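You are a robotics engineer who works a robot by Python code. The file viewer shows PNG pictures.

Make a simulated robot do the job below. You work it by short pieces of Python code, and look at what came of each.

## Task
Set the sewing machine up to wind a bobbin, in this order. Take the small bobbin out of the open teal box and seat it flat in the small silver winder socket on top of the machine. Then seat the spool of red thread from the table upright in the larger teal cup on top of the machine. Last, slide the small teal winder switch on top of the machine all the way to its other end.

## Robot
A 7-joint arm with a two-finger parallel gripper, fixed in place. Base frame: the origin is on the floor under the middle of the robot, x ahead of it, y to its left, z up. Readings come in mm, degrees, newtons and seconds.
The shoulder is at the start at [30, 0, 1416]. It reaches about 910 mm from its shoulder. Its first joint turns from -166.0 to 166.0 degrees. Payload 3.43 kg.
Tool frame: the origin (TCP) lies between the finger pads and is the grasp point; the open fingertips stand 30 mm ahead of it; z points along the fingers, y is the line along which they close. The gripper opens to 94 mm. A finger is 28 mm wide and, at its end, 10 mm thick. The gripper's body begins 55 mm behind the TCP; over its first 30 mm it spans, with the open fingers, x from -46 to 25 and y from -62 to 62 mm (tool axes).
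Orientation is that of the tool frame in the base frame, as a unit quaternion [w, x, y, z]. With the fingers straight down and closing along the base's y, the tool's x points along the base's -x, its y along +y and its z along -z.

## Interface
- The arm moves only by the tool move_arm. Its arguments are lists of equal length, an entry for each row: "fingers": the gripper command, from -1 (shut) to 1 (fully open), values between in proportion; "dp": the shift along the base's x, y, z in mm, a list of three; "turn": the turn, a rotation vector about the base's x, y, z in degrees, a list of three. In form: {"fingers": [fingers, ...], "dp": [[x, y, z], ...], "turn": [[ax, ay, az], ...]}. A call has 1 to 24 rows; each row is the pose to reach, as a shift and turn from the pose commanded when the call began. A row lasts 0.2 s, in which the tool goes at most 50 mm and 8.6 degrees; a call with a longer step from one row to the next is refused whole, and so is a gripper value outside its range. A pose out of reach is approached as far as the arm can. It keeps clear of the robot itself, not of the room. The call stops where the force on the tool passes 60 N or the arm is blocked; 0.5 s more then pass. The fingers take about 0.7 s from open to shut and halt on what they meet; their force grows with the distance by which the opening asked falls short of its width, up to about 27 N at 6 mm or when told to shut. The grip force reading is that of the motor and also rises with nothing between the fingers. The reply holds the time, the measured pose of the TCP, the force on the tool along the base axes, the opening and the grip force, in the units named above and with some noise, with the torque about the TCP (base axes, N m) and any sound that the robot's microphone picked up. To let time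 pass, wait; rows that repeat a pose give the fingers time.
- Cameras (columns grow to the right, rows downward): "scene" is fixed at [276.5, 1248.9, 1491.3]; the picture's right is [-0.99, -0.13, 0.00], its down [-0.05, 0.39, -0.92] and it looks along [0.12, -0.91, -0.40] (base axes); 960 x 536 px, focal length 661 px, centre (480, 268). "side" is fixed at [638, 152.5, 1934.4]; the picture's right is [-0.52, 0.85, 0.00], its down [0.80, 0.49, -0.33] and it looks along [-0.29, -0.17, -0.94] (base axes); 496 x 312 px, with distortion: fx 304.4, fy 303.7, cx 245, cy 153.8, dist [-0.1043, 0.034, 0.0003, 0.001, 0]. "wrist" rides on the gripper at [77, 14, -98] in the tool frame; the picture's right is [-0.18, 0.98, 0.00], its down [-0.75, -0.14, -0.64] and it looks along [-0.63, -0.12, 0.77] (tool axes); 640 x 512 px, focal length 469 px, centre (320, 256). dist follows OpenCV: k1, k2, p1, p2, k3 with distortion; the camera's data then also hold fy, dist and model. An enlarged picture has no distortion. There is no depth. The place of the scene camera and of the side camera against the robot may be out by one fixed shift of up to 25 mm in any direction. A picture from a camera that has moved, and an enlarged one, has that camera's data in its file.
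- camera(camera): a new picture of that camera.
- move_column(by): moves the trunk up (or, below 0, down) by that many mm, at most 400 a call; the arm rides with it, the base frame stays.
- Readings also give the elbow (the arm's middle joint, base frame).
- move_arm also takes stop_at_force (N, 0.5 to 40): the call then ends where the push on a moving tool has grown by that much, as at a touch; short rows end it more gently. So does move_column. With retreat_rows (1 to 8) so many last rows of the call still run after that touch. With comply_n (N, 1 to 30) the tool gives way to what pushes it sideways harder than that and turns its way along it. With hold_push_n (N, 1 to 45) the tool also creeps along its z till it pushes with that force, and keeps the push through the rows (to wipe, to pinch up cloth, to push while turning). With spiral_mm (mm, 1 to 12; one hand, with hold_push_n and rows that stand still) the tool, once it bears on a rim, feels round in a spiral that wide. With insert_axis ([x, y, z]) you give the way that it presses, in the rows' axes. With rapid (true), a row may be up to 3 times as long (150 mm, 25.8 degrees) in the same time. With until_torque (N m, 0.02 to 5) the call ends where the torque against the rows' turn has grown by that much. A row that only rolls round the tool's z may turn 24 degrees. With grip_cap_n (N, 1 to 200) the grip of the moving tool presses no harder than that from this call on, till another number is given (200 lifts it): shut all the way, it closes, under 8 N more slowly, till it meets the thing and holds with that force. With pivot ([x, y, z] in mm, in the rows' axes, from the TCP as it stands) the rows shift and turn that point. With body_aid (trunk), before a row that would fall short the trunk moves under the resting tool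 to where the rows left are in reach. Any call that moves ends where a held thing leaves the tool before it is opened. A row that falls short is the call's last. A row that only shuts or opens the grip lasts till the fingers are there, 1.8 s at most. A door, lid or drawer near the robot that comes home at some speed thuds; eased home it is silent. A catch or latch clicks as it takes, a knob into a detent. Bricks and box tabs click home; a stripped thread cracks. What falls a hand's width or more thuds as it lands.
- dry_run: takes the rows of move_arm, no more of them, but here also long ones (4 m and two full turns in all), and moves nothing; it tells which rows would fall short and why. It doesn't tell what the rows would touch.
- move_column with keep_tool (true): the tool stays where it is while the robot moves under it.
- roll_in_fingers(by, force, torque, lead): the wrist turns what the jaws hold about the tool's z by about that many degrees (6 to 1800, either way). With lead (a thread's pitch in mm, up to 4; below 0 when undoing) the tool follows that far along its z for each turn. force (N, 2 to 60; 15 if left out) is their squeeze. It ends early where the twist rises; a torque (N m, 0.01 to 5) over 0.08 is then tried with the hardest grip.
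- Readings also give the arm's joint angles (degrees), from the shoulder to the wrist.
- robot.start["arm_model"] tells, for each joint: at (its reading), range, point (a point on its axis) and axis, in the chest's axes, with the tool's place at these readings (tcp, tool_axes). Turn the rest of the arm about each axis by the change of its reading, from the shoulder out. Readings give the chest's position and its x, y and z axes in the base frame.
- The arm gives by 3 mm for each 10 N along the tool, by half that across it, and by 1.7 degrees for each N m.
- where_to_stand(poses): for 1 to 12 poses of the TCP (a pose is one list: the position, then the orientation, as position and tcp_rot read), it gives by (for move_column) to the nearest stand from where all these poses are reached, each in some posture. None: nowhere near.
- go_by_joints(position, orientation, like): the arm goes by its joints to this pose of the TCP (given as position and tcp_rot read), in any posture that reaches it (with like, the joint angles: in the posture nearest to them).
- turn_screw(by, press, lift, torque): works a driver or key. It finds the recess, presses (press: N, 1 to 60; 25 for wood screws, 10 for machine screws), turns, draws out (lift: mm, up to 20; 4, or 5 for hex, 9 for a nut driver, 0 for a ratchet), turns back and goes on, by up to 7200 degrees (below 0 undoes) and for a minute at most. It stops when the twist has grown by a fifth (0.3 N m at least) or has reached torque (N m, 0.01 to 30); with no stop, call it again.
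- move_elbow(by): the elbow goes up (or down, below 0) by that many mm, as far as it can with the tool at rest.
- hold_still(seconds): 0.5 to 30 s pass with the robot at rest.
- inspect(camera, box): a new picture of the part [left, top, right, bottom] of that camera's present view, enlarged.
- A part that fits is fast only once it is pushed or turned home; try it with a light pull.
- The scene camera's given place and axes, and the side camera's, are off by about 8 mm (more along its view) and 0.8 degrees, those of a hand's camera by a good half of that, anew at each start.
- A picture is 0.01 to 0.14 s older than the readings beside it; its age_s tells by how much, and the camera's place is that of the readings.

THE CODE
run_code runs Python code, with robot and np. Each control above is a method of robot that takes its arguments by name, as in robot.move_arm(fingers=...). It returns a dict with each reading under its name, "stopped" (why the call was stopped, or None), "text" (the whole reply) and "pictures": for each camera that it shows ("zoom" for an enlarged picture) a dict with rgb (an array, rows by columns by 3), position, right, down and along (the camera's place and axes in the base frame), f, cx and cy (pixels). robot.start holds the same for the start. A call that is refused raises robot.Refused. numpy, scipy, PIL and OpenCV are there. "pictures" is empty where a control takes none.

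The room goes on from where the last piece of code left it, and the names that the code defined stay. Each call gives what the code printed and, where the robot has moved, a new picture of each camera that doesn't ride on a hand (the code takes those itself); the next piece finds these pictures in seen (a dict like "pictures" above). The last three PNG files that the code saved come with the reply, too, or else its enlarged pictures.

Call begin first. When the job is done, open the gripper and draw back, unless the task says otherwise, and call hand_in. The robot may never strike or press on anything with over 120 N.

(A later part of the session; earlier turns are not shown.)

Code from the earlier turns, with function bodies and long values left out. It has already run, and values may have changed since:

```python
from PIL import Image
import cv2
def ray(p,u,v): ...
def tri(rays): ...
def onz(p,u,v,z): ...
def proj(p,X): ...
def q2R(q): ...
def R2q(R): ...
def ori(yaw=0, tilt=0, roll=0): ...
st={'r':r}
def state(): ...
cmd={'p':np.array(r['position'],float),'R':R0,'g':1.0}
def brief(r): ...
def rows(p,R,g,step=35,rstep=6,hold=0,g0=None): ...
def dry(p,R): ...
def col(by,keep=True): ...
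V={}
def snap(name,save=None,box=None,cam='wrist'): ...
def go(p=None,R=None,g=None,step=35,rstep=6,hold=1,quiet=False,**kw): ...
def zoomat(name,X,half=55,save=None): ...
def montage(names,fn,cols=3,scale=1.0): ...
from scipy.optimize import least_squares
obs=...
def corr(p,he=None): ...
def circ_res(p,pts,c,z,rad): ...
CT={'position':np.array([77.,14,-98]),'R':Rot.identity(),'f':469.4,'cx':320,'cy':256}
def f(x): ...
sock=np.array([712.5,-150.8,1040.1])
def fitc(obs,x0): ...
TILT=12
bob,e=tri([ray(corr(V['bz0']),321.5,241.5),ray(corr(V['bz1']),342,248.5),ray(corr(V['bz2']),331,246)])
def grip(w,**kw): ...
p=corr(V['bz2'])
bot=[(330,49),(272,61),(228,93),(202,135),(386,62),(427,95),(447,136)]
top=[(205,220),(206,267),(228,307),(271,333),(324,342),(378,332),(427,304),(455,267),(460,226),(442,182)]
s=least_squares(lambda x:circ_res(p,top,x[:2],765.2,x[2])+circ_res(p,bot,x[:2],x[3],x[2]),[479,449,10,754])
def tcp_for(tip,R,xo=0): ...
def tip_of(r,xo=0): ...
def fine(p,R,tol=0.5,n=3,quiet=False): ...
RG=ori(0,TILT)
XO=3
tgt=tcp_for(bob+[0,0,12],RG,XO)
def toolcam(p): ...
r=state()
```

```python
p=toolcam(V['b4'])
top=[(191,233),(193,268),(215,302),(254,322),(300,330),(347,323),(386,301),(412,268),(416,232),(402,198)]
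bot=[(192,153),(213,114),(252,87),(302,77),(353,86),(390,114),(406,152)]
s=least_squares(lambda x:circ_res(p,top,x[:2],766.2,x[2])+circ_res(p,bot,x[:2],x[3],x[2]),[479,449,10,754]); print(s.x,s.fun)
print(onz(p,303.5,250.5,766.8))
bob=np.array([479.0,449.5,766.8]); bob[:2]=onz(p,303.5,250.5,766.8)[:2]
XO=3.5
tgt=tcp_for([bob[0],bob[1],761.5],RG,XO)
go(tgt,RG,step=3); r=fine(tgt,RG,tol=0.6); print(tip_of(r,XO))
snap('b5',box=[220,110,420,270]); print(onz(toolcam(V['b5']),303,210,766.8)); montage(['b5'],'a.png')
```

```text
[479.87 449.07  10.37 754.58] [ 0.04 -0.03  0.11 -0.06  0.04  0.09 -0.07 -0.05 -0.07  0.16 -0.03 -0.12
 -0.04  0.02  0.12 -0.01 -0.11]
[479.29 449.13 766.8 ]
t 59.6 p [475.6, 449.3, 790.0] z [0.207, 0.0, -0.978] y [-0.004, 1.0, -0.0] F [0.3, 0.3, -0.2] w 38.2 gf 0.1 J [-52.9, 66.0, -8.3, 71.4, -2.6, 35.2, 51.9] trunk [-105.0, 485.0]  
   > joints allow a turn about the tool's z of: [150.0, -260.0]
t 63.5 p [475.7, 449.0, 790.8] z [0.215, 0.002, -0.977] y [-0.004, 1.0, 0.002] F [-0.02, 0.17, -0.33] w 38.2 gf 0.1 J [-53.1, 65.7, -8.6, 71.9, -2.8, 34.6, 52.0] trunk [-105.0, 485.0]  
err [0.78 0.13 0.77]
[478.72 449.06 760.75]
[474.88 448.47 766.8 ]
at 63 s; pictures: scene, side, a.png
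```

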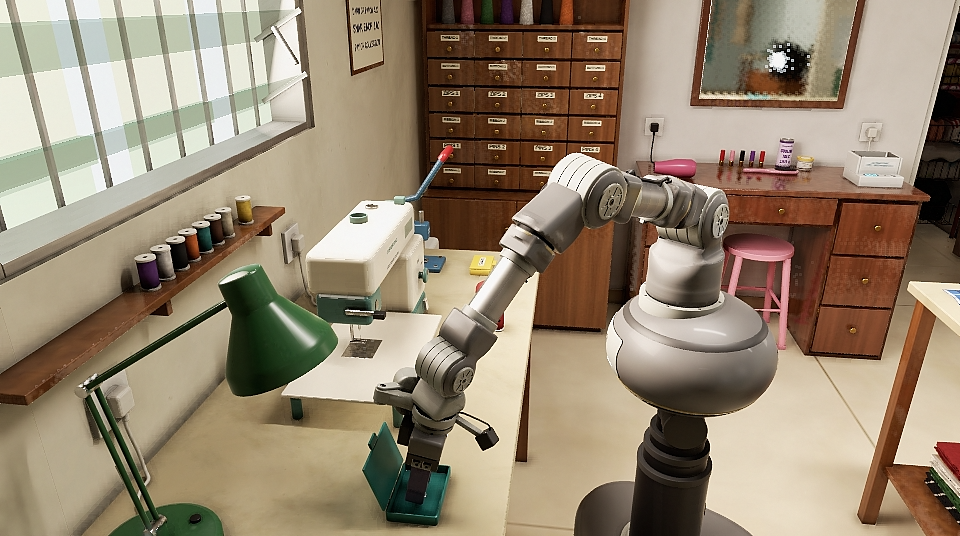

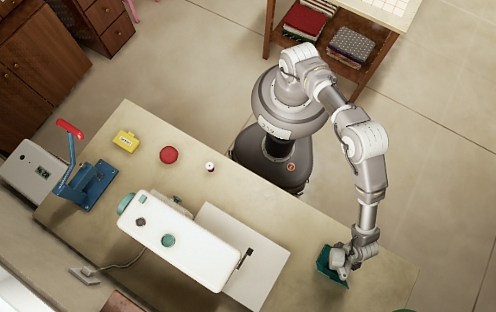

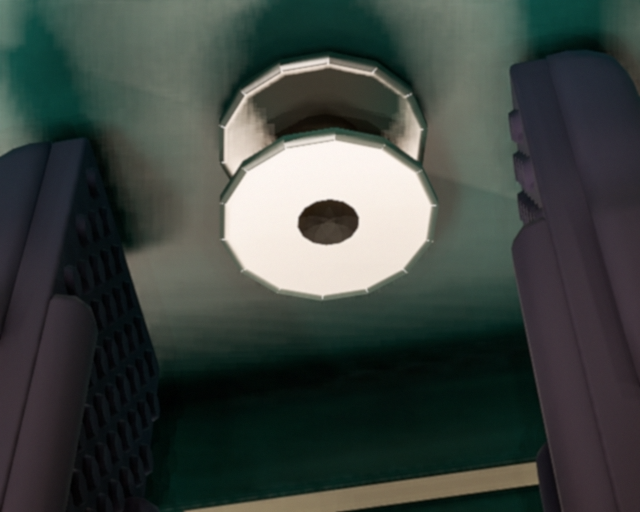

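```python
for k,q in [('b3',(300,112)),('b4',(303.5,250.5)),('b5',(328,222)),('g36',(345,118)),('g20',(345.5,125)),('bz2',(331,246)),('bz1',(342,248.5))]:
    p=V[k]; print(k,onz(corr(p),*q,766.8),onz(toolcam(p),*q,766.8),p['R'].inv().apply(p['position']-p['tcp']))
```

```text
b3 [478.22 449.64 766.8 ] [478.31 449.37 766.8 ] [ 77.97  14.47 -99.3 ]
b4 [478.93 450.96 766.8 ] [479.29 449.13 766.8 ] [ 78.16  15.95 -98.9 ]
b5 [478.22 450.03 766.8 ] [476.81 450.44 766.8 ] [ 76.69  13.83 -99.37]
g36 [479.12 450.48 766.8 ] [476.29 449.48 766.8 ] [ 74.62  15.16 -98.45]
g20 [476.56 449.36 766.8 ] [476.11 449.49 766.8 ] [ 77.32  14.25 -98.52]
bz2 [479.38 450.44 766.8 ] [477.5 449.4 766.8] [ 75.58  15.26 -97.74]
bz1 [478.85 449.46 766.8 ] [476.86 449.48 766.8 ] [ 76.26  13.89 -99.37]
at 63 s; pictures: none, as the robot has not moved
```

```python
go(cmd['p']+[-0.7,1,0],quiet=True); state()
snap('b6',box=[220,110,420,270])
r=grip(0,grip_cap_n=10)
r=state(); brief(r)
snap('b7',box=[220,110,420,270]); montage(['b6','b7'],'a.png')
```

```text
t 67.4 p [475.1, 450.8, 791.6] z [0.213, 0.008, -0.977] y [-0.005, 1.0, 0.008] F [-0.16, -0.33, 1.32] w 19.2 gf 8.7 J [-52.9, 65.7, -8.3, 71.9, -2.6, 34.4, 51.8] trunk [-105.0, 485.0]  
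t 67.9 p [475.2, 450.9, 791.6] z [0.211, 0.006, -0.977] y [-0.005, 1.0, 0.006] F [-0.23, -0.13, 1.3] w 19.2 gf 8.2 J [-52.9, 65.7, -8.4, 71.9, -2.6, 34.4, 51.9] trunk [-105.0, 485.0]
at 68 s; pictures: scene, side, a.png
```

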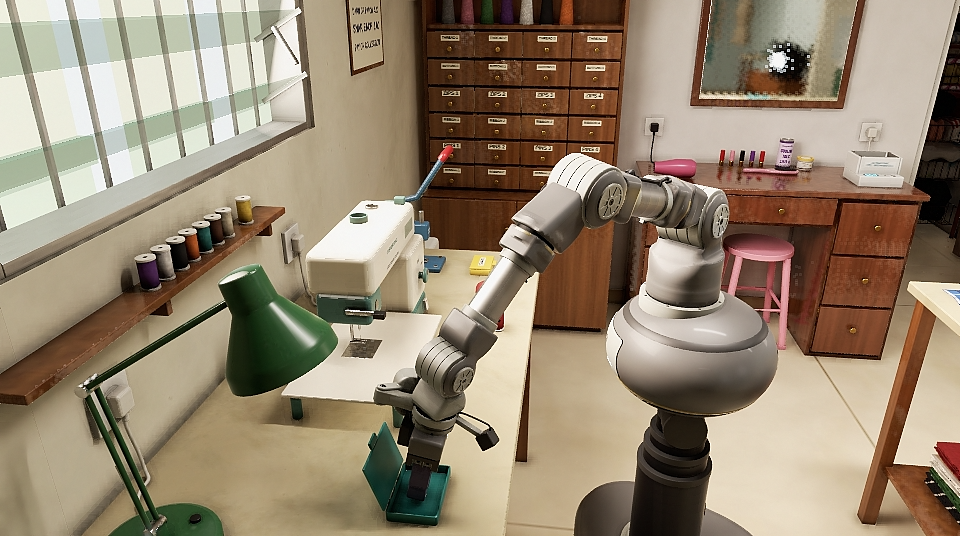

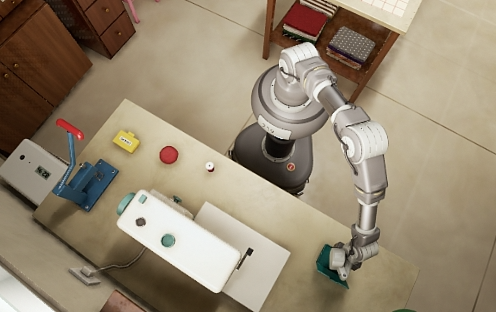

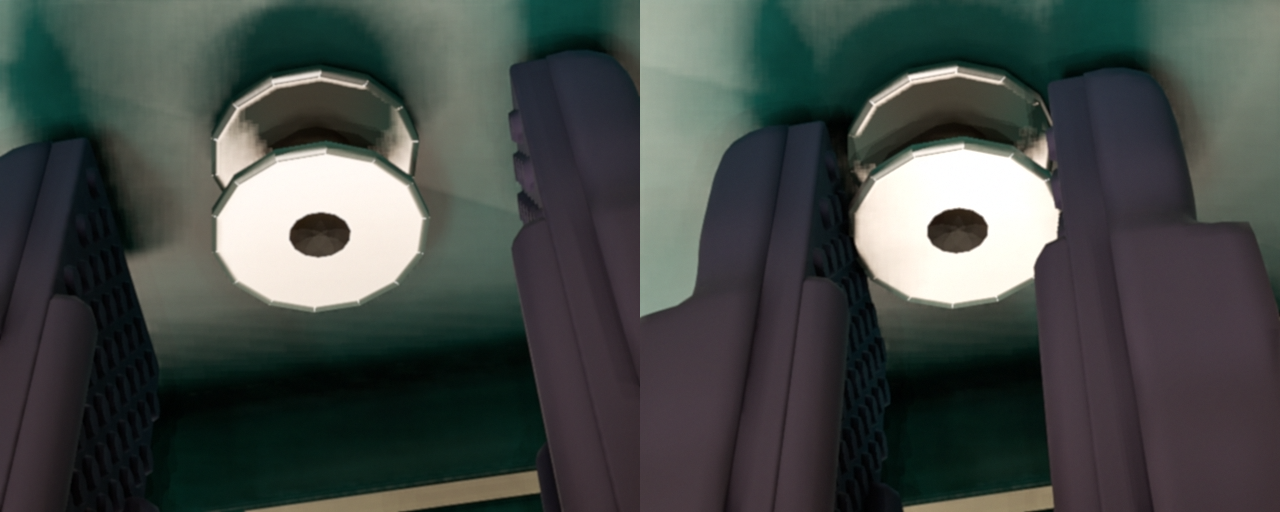

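```python
RGm=q2R(st['r']['tcp_rot'])
p=toolcam(V['b7']); B=onz(p,317.5,231,766.8); Bt=p['R'].inv().apply(B-p['tcp']); print(B,Bt)
go(cmd['p']+[0,0,12],step=3,quiet=True)
go(cmd['p']+[-12,0,50],step=12); state()
snap('b8',box=[220,110,420,270]); snap('sc',cam='scene',box=[360,400,480,510]); montage(['b7','b8'],'a.png'); montage(['sc'],'b.png')
```

```text
[477.85 451.21 766.8 ] [ 2.64  0.16 24.8 ]
t 71.1 p [464.5, 450.4, 852.3] z [0.209, 0.006, -0.978] y [-0.005, 1.0, 0.006] F [-0.6, 0.6, -0.1] w 19.2 gf 8.4 J [-54.1, 57.9, -8.7, 76.3, -2.8, 38.0, 51.8] trunk [-105.0, 485.0]  
   > joints allow a turn about the tool's z of: [150.0, -260.0]
at 72 s; pictures: scene, side, a.png, b.png
```

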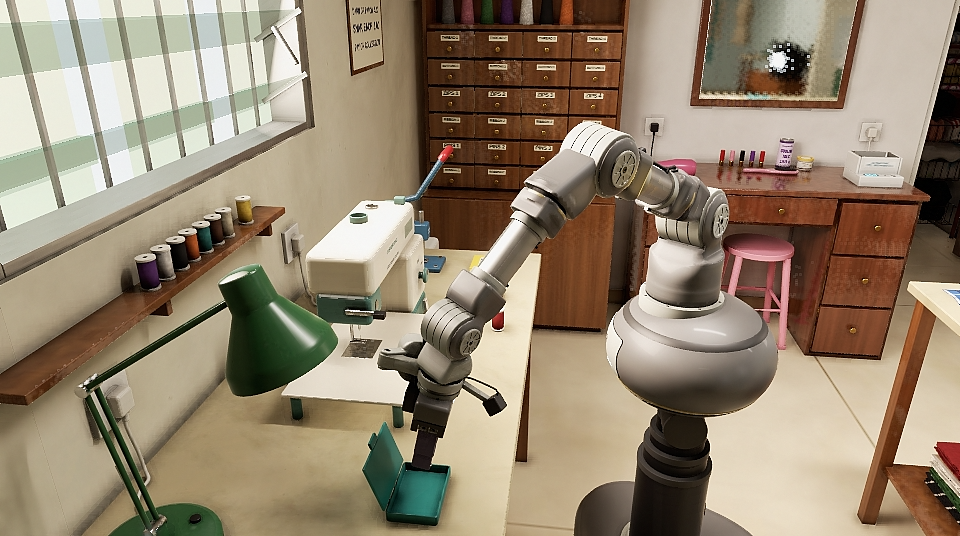

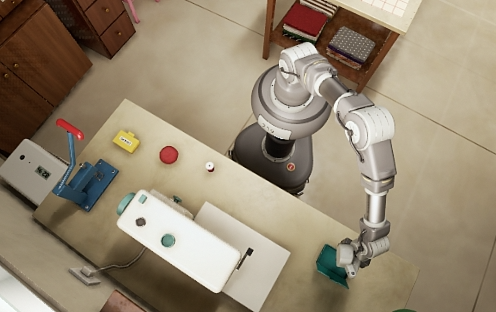

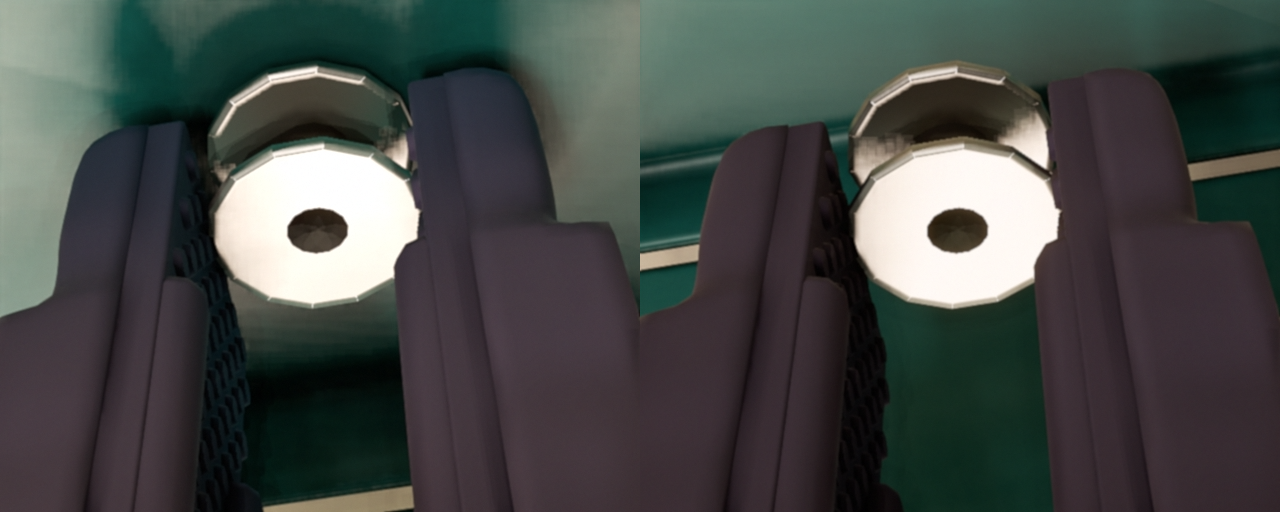

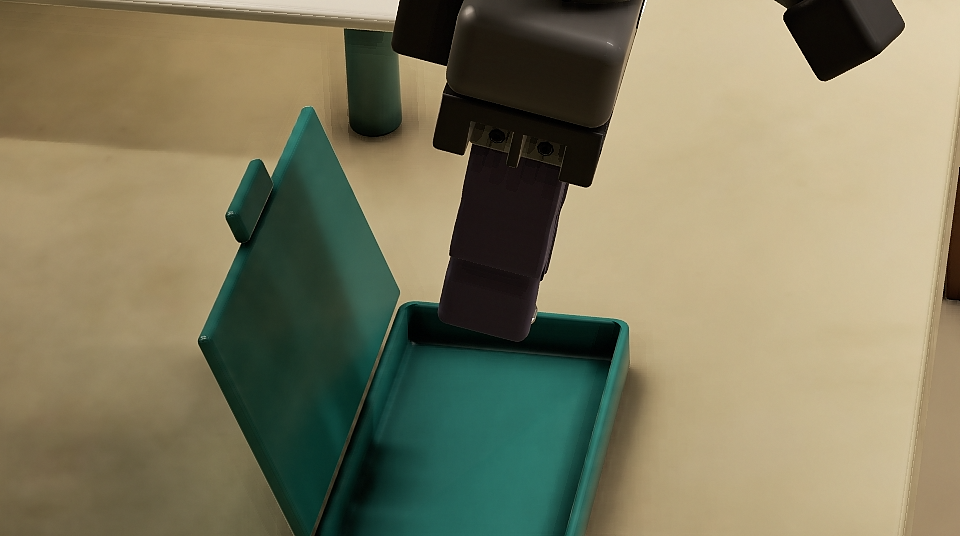

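```python
go([410,320,920],RG,step=25,quiet=True)
col(210,keep=False)
go([470,-60,1130],RG,step=28,quiet=True)
def tcp_bob(top,R): return np.array(top,float)-R.apply(Bt)
print(tcp_bob([712.5,-150.8,1047.5],RG))
dry(tcp_bob([712.5,-150.8,1045],RG),RG)
go([660,-150,1125],RG,step=25); state(); snap('p0','a.png')
```

```text
t 76.9 p [408.3, 321.2, 1129.1] z [0.209, 0.002, -0.978] y [0.002, 1.0, 0.002] F [0.9, -0.1, 0.5] w 19.2 gf 8.6 J [-52.0, 35.5, -10.6, 109.8, -4.7, 26.4, 48.0] trunk [-315.0, 275.0]  
[ 709.93 -150.96 1072.31]
every row is in reach
t 82.9 p [662.2, -150.8, 1125.1] z [0.211, 0.002, -0.978] y [-0.002, 1.0, 0.002] F [0.8, -0.5, 0.6] w 19.2 gf 8.3 J [19.0, 53.5, 8.1, 73.0, -4.9, 42.2, -11.6] trunk [-315.0, 275.0]  
   > joints allow a turn about the tool's z of: [220.0, -190.0]
at 83 s; pictures: scene, side, a.png
```

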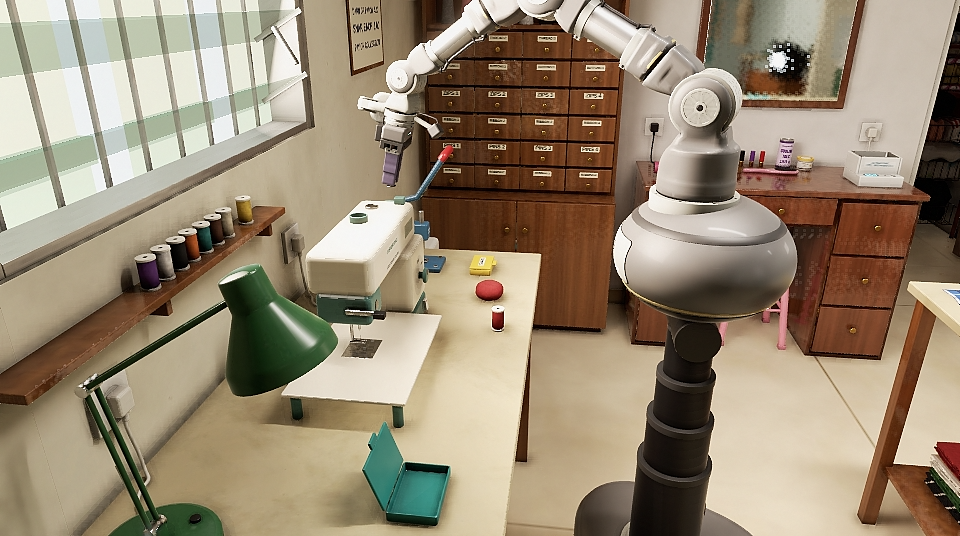

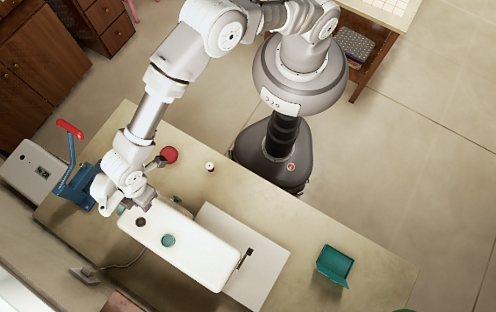

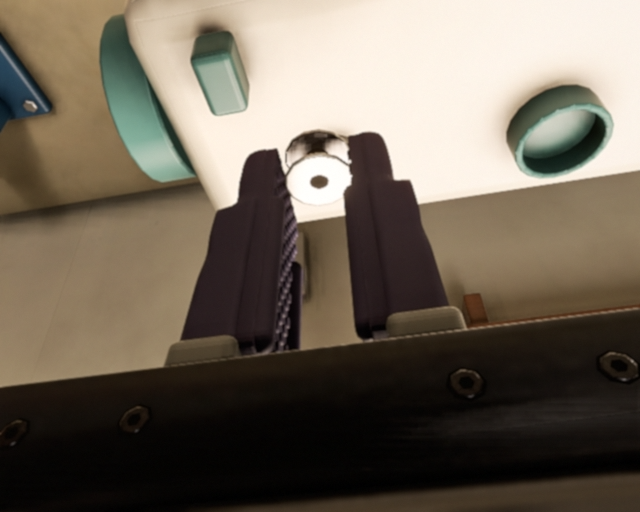

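```python
tgt=tcp_bob([712.5,-150.8,1072],RG)
go(tgt+[0,0,10],RG,step=15,quiet=True); go(tgt,RG,step=5); r=state(); brief(r)
def overlay(name,circs,fn,cam=None):
    p=V[name]; c=cam(p) if cam else p; im=p['rgb'].copy()
    for (X,rad,colr) in circs:
        a=np.linspace(0,2*np.pi,48,endpoint=False)
        P=np.array(X)+np.stack([rad*np.cos(a),rad*np.sin(a),0*a],1)
        for u,v in proj(c,P): cv2.circle(im,(int(round(u)),int(round(v))),1,colr,-1)
    Image.fromarray(im).resize((im.shape[1]*3//2,im.shape[0]*3//2),Image.LANCZOS).save(fn)
snap('p1',box=[210,40,430,216]); p=V['p1']
Bw=p['tcp']+p['R'].apply(Bt); print(Bw)
overlay('p1',[(sock,15.1,(255,0,0)),(sock-[0,0,5],15.1,(0,0,255)),(Bw,10.4,(0,160,0))],'a.png',toolcam)
snap('sc',cam='scene',box=[340,175,420,225]); montage(['sc'],'b.png')
```

```text
t 85.4 p [709.7, -150.3, 1097.3] z [0.213, 0.002, -0.977] y [-0.002, 1.0, 0.002] F [-0.2, 0.2, -0.7] w 19.2 gf 7.8 J [16.8, 64.1, 7.6, 55.7, -5.1, 48.7, -11.3] trunk [-315.0, 275.0]  
   > joints allow a turn about the tool's z of: [210.0, -180.0]
t 85.9 p [709.5, -150.3, 1097.7] z [0.211, 0.002, -0.978] y [-0.002, 1.0, 0.002] F [0.02, 0.55, -0.24] w 19.2 gf 7.7 J [16.8, 64.2, 7.6, 55.5, -5.1, 48.8, -11.3] trunk [-315.0, 275.0]  
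[ 712.15 -150.09 1072.9 ]
at 86 s; pictures: scene, side, a.png, b.png
```

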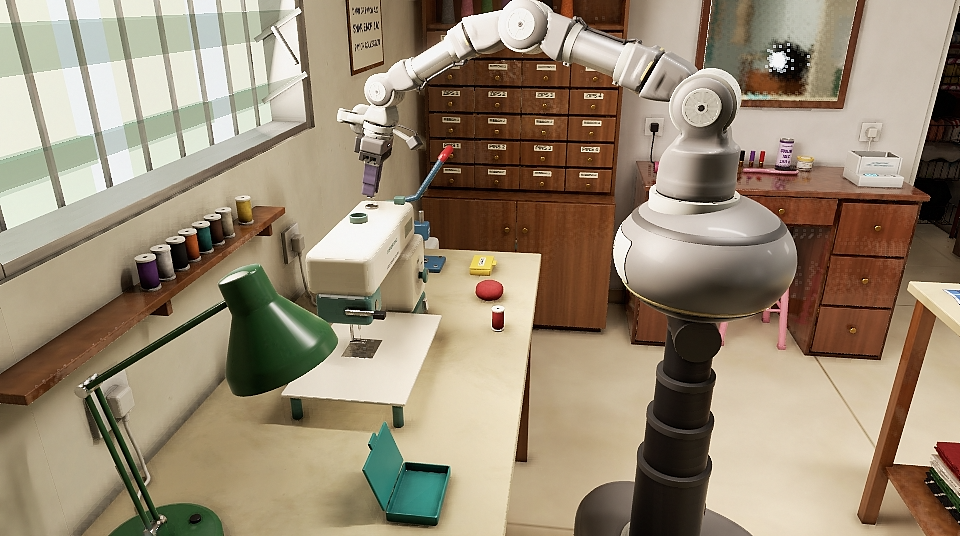

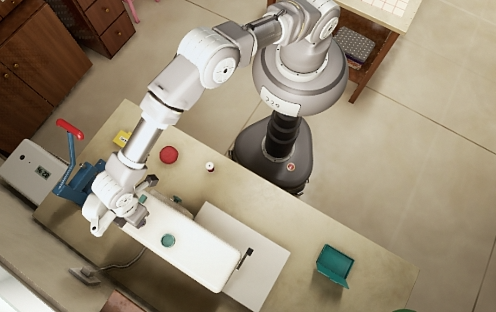

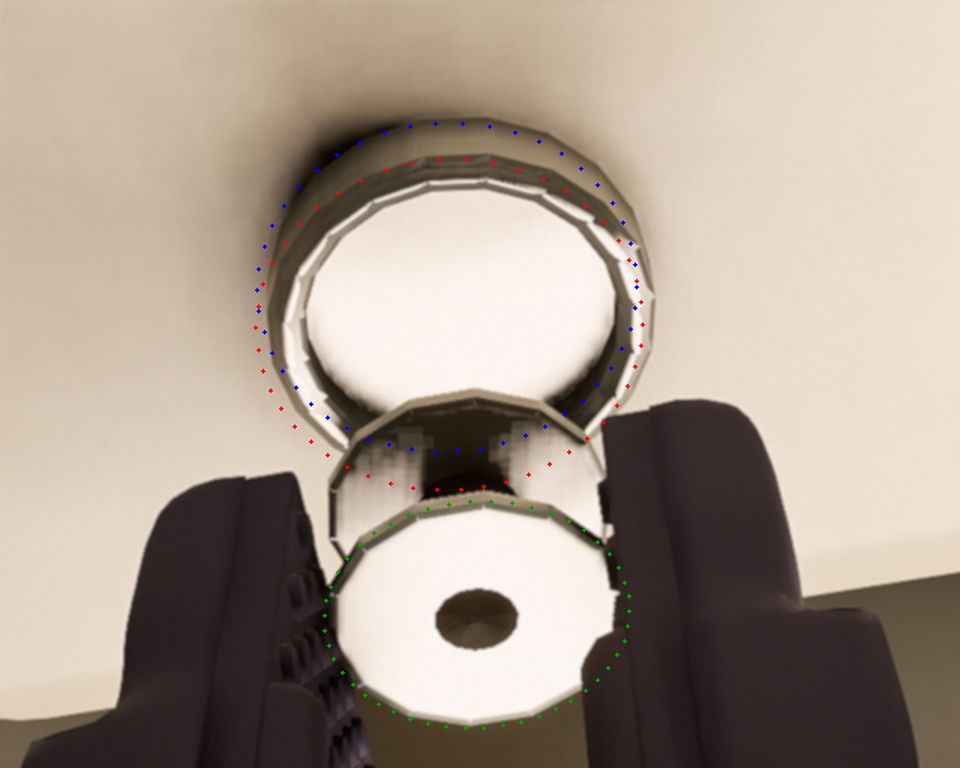

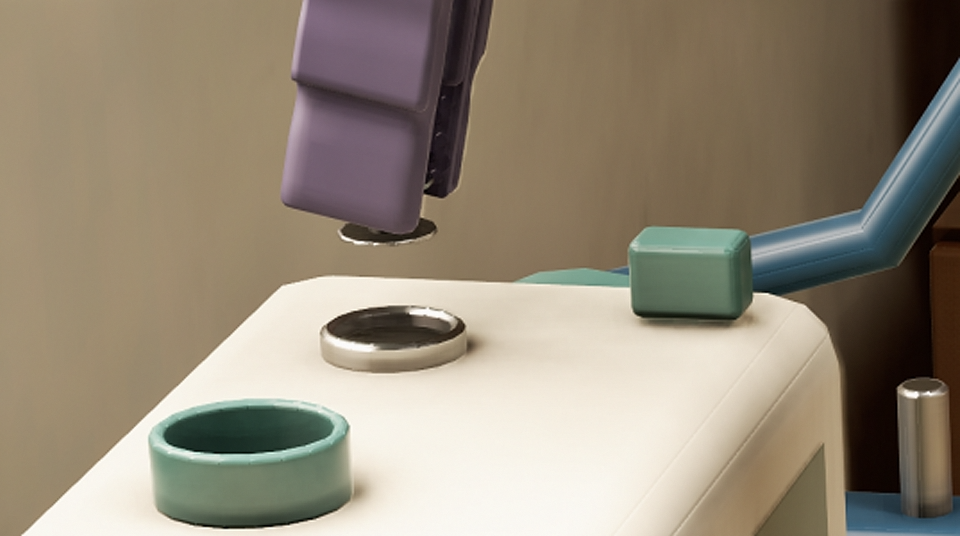

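```python
go(cmd['p']+[0,0,-17],step=3); r=state(); brief(r)
snap('p2',box=[210,60,430,236]); p=V['p2']
Bw=p['tcp']+p['R'].apply(Bt); print(Bw)
overlay('p2',[(sock,15.1,(255,0,0)),(sock-[0,0,5],15.1,(0,0,255)),(Bw,10.4,(0,160,0)),(Bw-[0,0,11.5],10.4,(0,160,0))],'a.png',toolcam)
snap('sc',cam='scene',box=[340,175,420,225]); montage(['sc'],'b.png')
```

```text
t 87.4 p [710.2, -150.9, 1080.2] z [0.211, 0.002, -0.978] y [-0.002, 1.0, 0.002] F [0.4, -0.5, 0.5] w 19.2 gf 8.0 J [16.8, 65.7, 7.5, 55.6, -5.1, 47.2, -11.4] trunk [-315.0, 275.0]  
   > joints allow a turn about the tool's z of: [210.0, -180.0]
t 87.9 p [710.1, -150.8, 1080.1] z [0.211, 0.002, -0.978] y [-0.002, 1.0, 0.002] F [0.17, -0.18, 0.3] w 19.2 gf 8.4 J [16.8, 65.7, 7.5, 55.6, -5.1, 47.2, -11.4] trunk [-315.0, 275.0]  
[ 712.75 -150.59 1055.3 ]
at 88 s; pictures: scene, side, a.png, b.png
```

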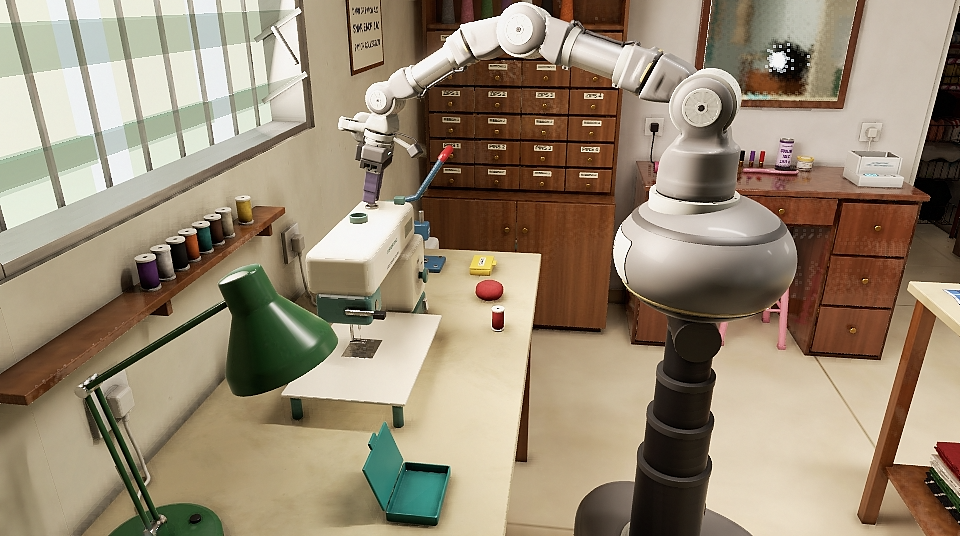

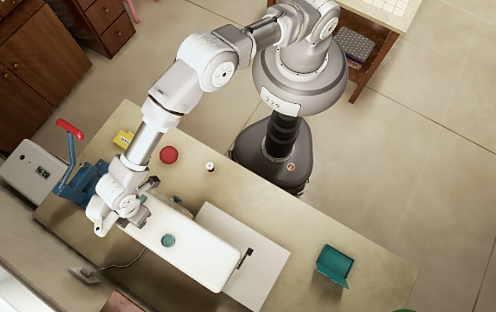

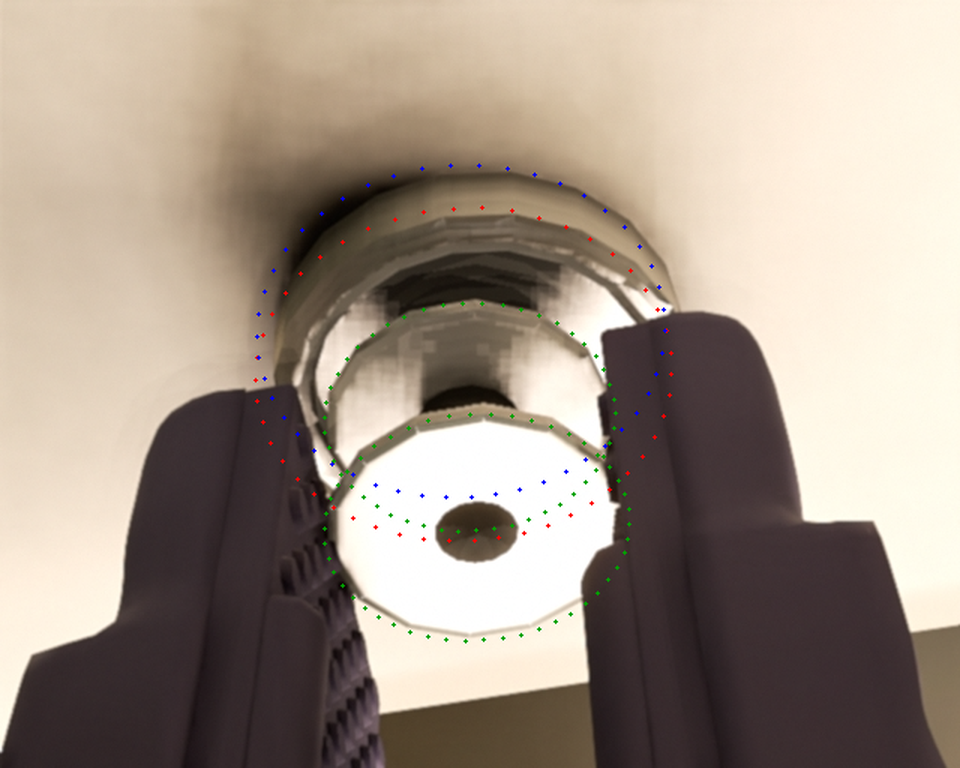

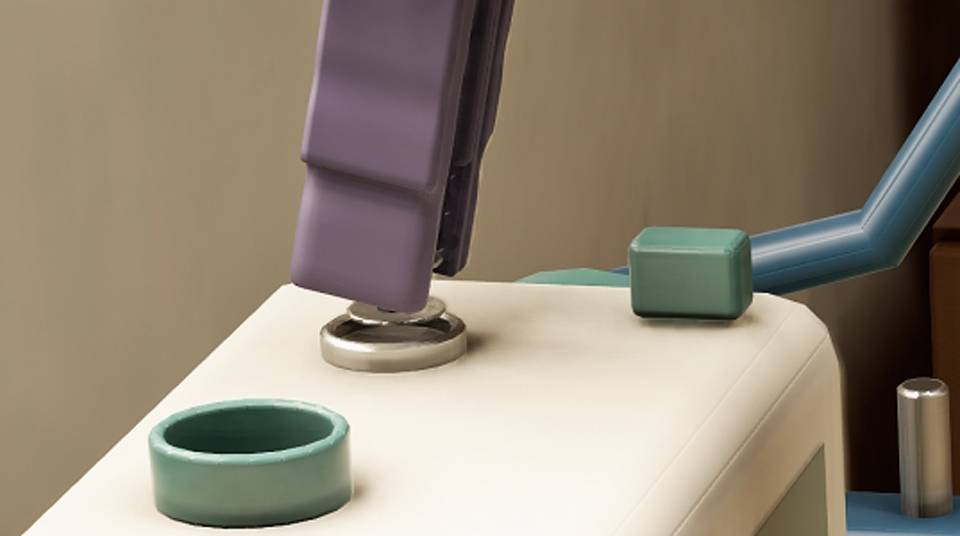

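```python
go(cmd['p']+[0.8,0.9,-1.5],step=1); r=state()
snap('sc0',cam='scene',box=[340,175,420,225])
r=go(cmd['p']+[0,0,-9],step=0.6,stop_at_force=2.0); r=state(); brief(r)
snap('p3',box=[210,60,430,236]); p=V['p3']
Bw=p['tcp']+p['R'].apply(Bt); print(Bw)
overlay('p3',[(sock,15.1,(255,0,0)),(sock-[0,0,5],15.1,(0,0,255)),(Bw,10.4,(0,160,0)),(Bw-[0,0,11.5],10.4,(0,160,0))],'a.png',toolcam)
snap('sc',cam='scene',box=[340,175,420,225]); montage(['sc0','sc'],'b.png',1)
```

```text
t 88.8 p [712.0, -149.8, 1079.9] z [0.211, 0.002, -0.978] y [-0.002, 1.0, 0.002] F [0.3, 0.6, 0.1] w 19.2 gf 7.9 J [16.7, 66.1, 7.5, 55.0, -5.1, 47.4, -11.3] trunk [-315.0, 275.0]  
   > joints allow a turn about the tool's z of: [210.0, -180.0]
!! off by [-0.17  0.64 -6.99] stopped in row 8: the force on the tool changed by as much as was asked; the commanded pose now lies on the row's line, as far along as the tool got
t 91.4 p [710.9, -150.7, 1076.3] z [0.211, 0.004, -0.978] y [-0.002, 1.0, 0.004] F [-1.5, 0.7, 2.1] w 19.2 gf 8.4 J [16.7, 66.5, 7.5, 54.7, -5.1, 47.3, -11.4] trunk [-316.0, 274.0] STOP stopped in row 8: the force on the tool changed by as much as was asked; the commanded pose now lies on the row's line, as far along as the tool got
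   > joints allow a turn about the tool's z of: [210.0, -180.0]
   > stopped in row 8: the force on the tool changed by as much as was asked; the commanded pose now lies on the row's line, as far along as the tool got
t 91.9 p [710.9, -150.7, 1076.3] z [0.211, 0.002, -0.978] y [-0.002, 1.0, 0.002] F [-0.37, 0.44, 1.41] w 19.2 gf 7.9 J [16.7, 66.5, 7.5, 54.8, -5.1, 47.2, -11.4] trunk [-316.0, 274.0]  
[ 713.55 -150.49 1051.5 ]
at 92 s; pictures: scene, side, a.png, b.png
```

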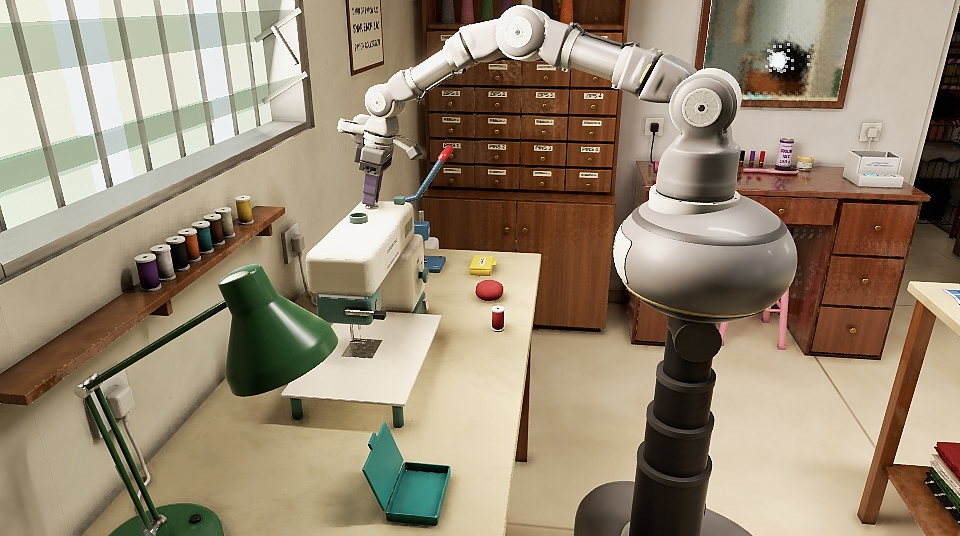

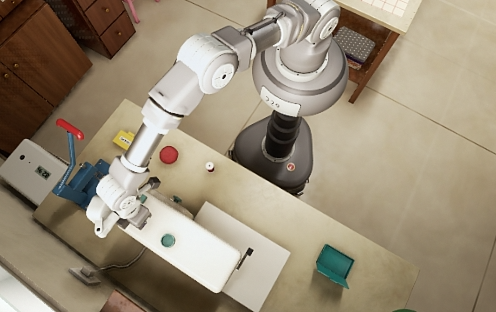

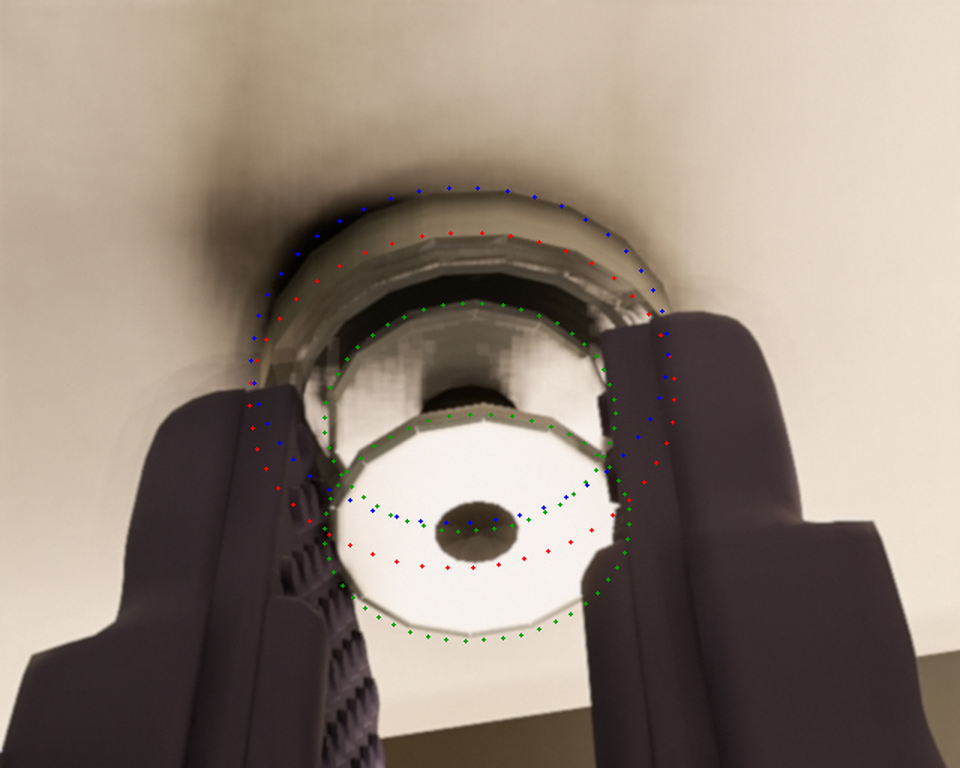

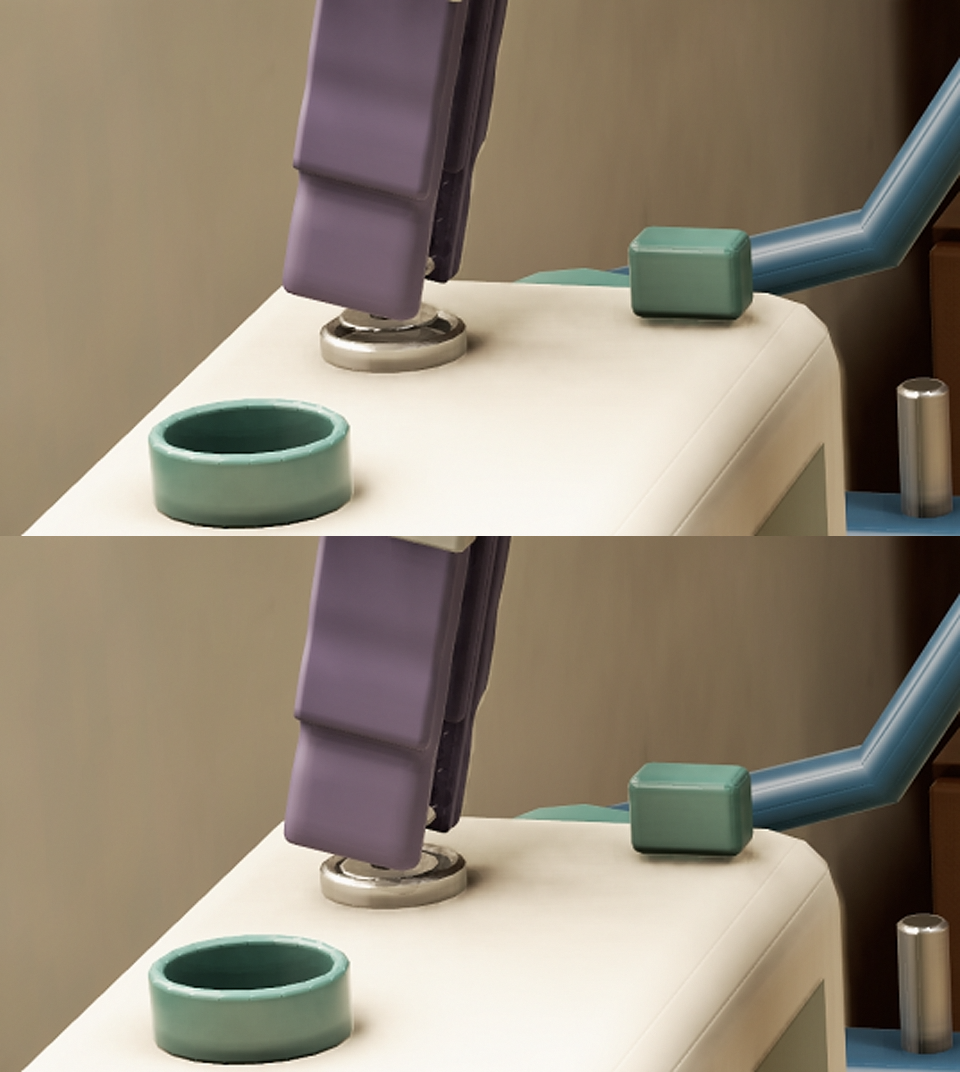

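```python
montage(['s6'],'a.png')
im=Image.fromarray(V['s6']['rgb']).crop((150,200,590,450)).resize((1320,750),Image.LANCZOS)
a=np.array(im).astype(float); a=(255*(a/255)**0.55).astype(np.uint8); Image.fromarray(a).save('a.png')
p=corr(V['s6']); t,b,i=obs['s6']
s=least_squares(lambda x:circ_res(p,t,x[:2],1040.1,x[2])+circ_res(p,b,x[:2],x[3],x[2]),[712,-150,15,1035]); print(s.x)
c=s.x[:2]
for z in (1040,1038,1037,1036,1035): 
    u,v=proj(p,[c[0]+12.4,c[1],z]); print(z,(u-150)*3,(v-200)*3)
snap('sc2',cam='scene',box=[356,196,388,214]); montage(['sc2'],'b.png')
```

```text
[ 713.45 -150.33   15.19 1035.26]
1040 689.4733428637138 607.5214393873998
1038 679.906973303798 554.8694634058736
1037 675.1727513686759 528.8129601464007
1036 670.4707273288027 502.9336696526163
1035 665.8005738259375 477.2297901900036
at 92 s; pictures: a.png, b.png
```

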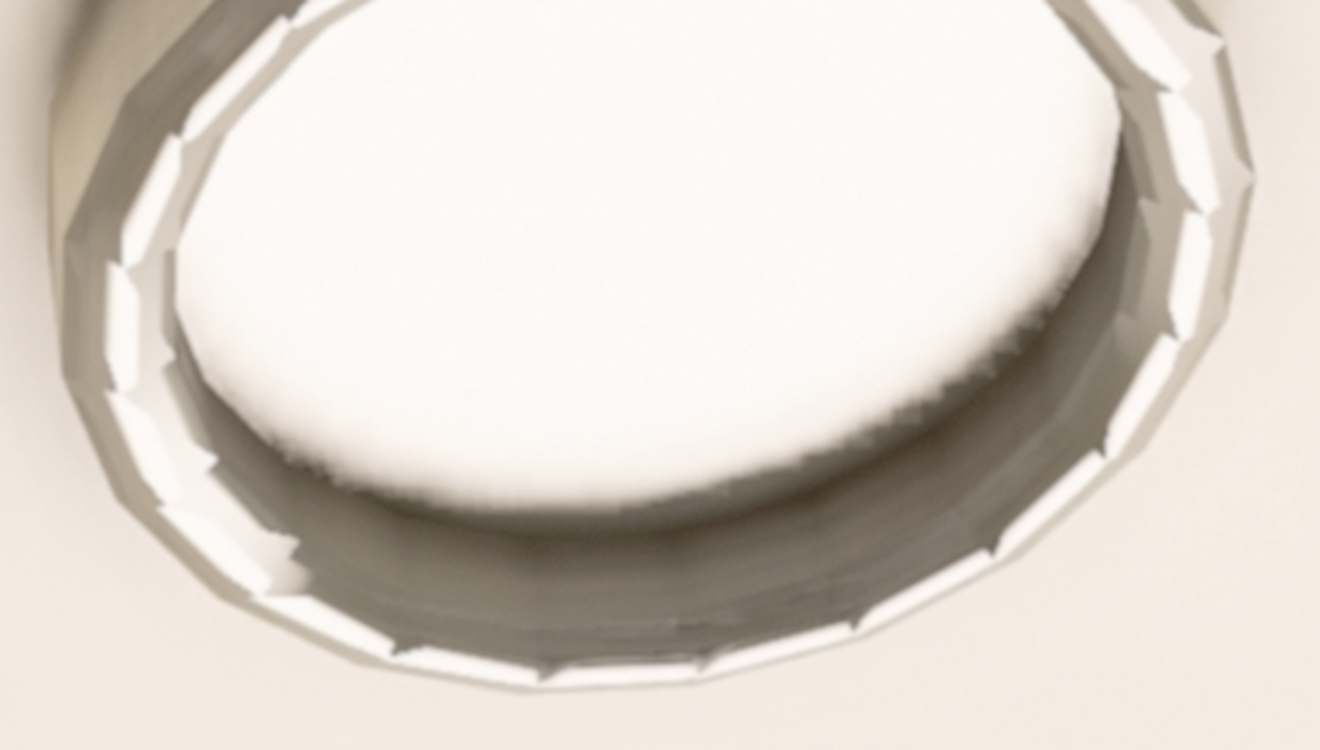

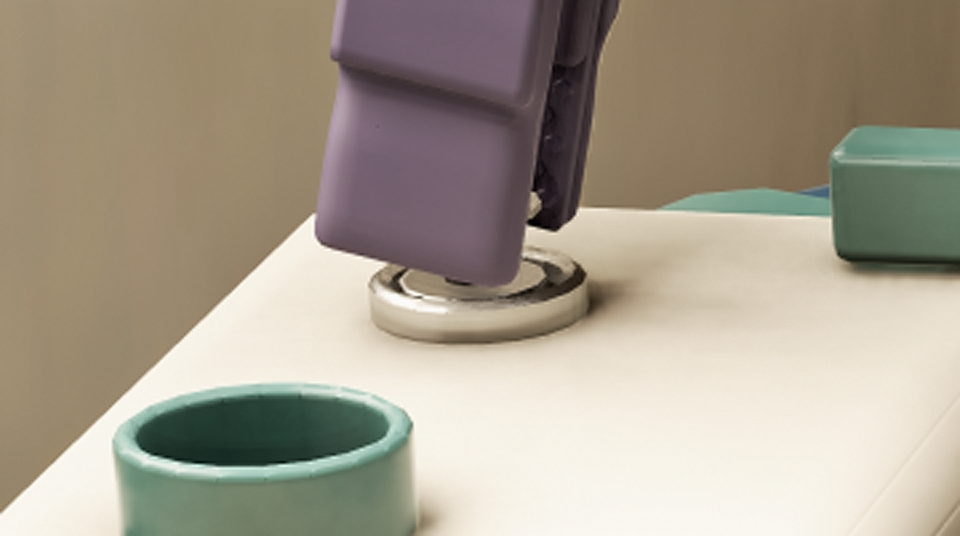

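```python
go(cmd['p']+[-0.8,0.3,1.0],step=1); r=state(); brief(r)
r=go(cmd['p']+[0,0,-5],step=0.4,stop_at_force=3.0); r=state(); brief(r)
snap('p4',box=[210,60,430,236]); p=V['p4']
Bw=p['tcp']+p['R'].apply(Bt); print(Bw)
overlay('p4',[(sock,15.1,(255,0,0)),(Bw,10.4,(0,160,0)),(Bw-[0,0,11.5],10.4,(0,160,0))],'a.png',toolcam)
snap('sc3',cam='scene',box=[356,196,388,214]); montage(['sc2','sc3'],'b.png',1)
```

```text
t 94.7 p [710.3, -149.9, 1078.8] z [0.209, 0.002, -0.978] y [-0.002, 1.0, 0.002] F [0.4, -0.6, 0.3] w 19.2 gf 7.9 J [16.6, 66.1, 7.5, 55.1, -5.1, 47.5, -11.3] trunk [-316.0, 274.0]  
   > joints allow a turn about the tool's z of: [210.0, -180.0]
t 95.2 p [710.7, -150.0, 1078.5] z [0.207, 0.002, -0.978] y [-0.004, 1.0, 0.002] F [0.33, 0.27, -0.36] w 19.2 gf 8.3 J [16.6, 66.3, 7.5, 54.8, -5.1, 47.6, -11.3] trunk [-316.0, 274.0]  
!! off by [ 0.4 -0.2 -3.6] stopped in row 12: the force on the tool changed by as much as was asked; the commanded pose now lies on the row's line, as far along as the tool got
t 98.0 p [709.7, -150.2, 1075.9] z [0.205, 0.002, -0.979] y [-0.004, 1.0, 0.002] F [0.1, -0.7, 2.7] w 19.2 gf 7.7 J [16.6, 66.3, 7.4, 55.1, -5.1, 47.4, -11.3] trunk [-316.0, 274.0] STOP stopped in row 12: the force on the tool changed by as much as was asked; the commanded pose now lies on the row's line, as far along as the tool got
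   > joints allow a turn about the tool's z of: [210.0, -180.0]
   > stopped in row 12: the force on the tool changed by as much as was asked; the commanded pose now lies on the row's line, as far along as the tool got
t 98.5 p [709.8, -150.2, 1075.9] z [0.205, 0.002, -0.979] y [-0.004, 1.0, 0.002] F [-0.73, -0.4, 1.29] w 19.2 gf 7.8 J [16.6, 66.3, 7.4, 55.1, -5.1, 47.4, -11.3] trunk [-316.0, 274.0]  
[ 712.29 -149.99 1051.08]
at 98 s; pictures: scene, side, a.png, b.png
```

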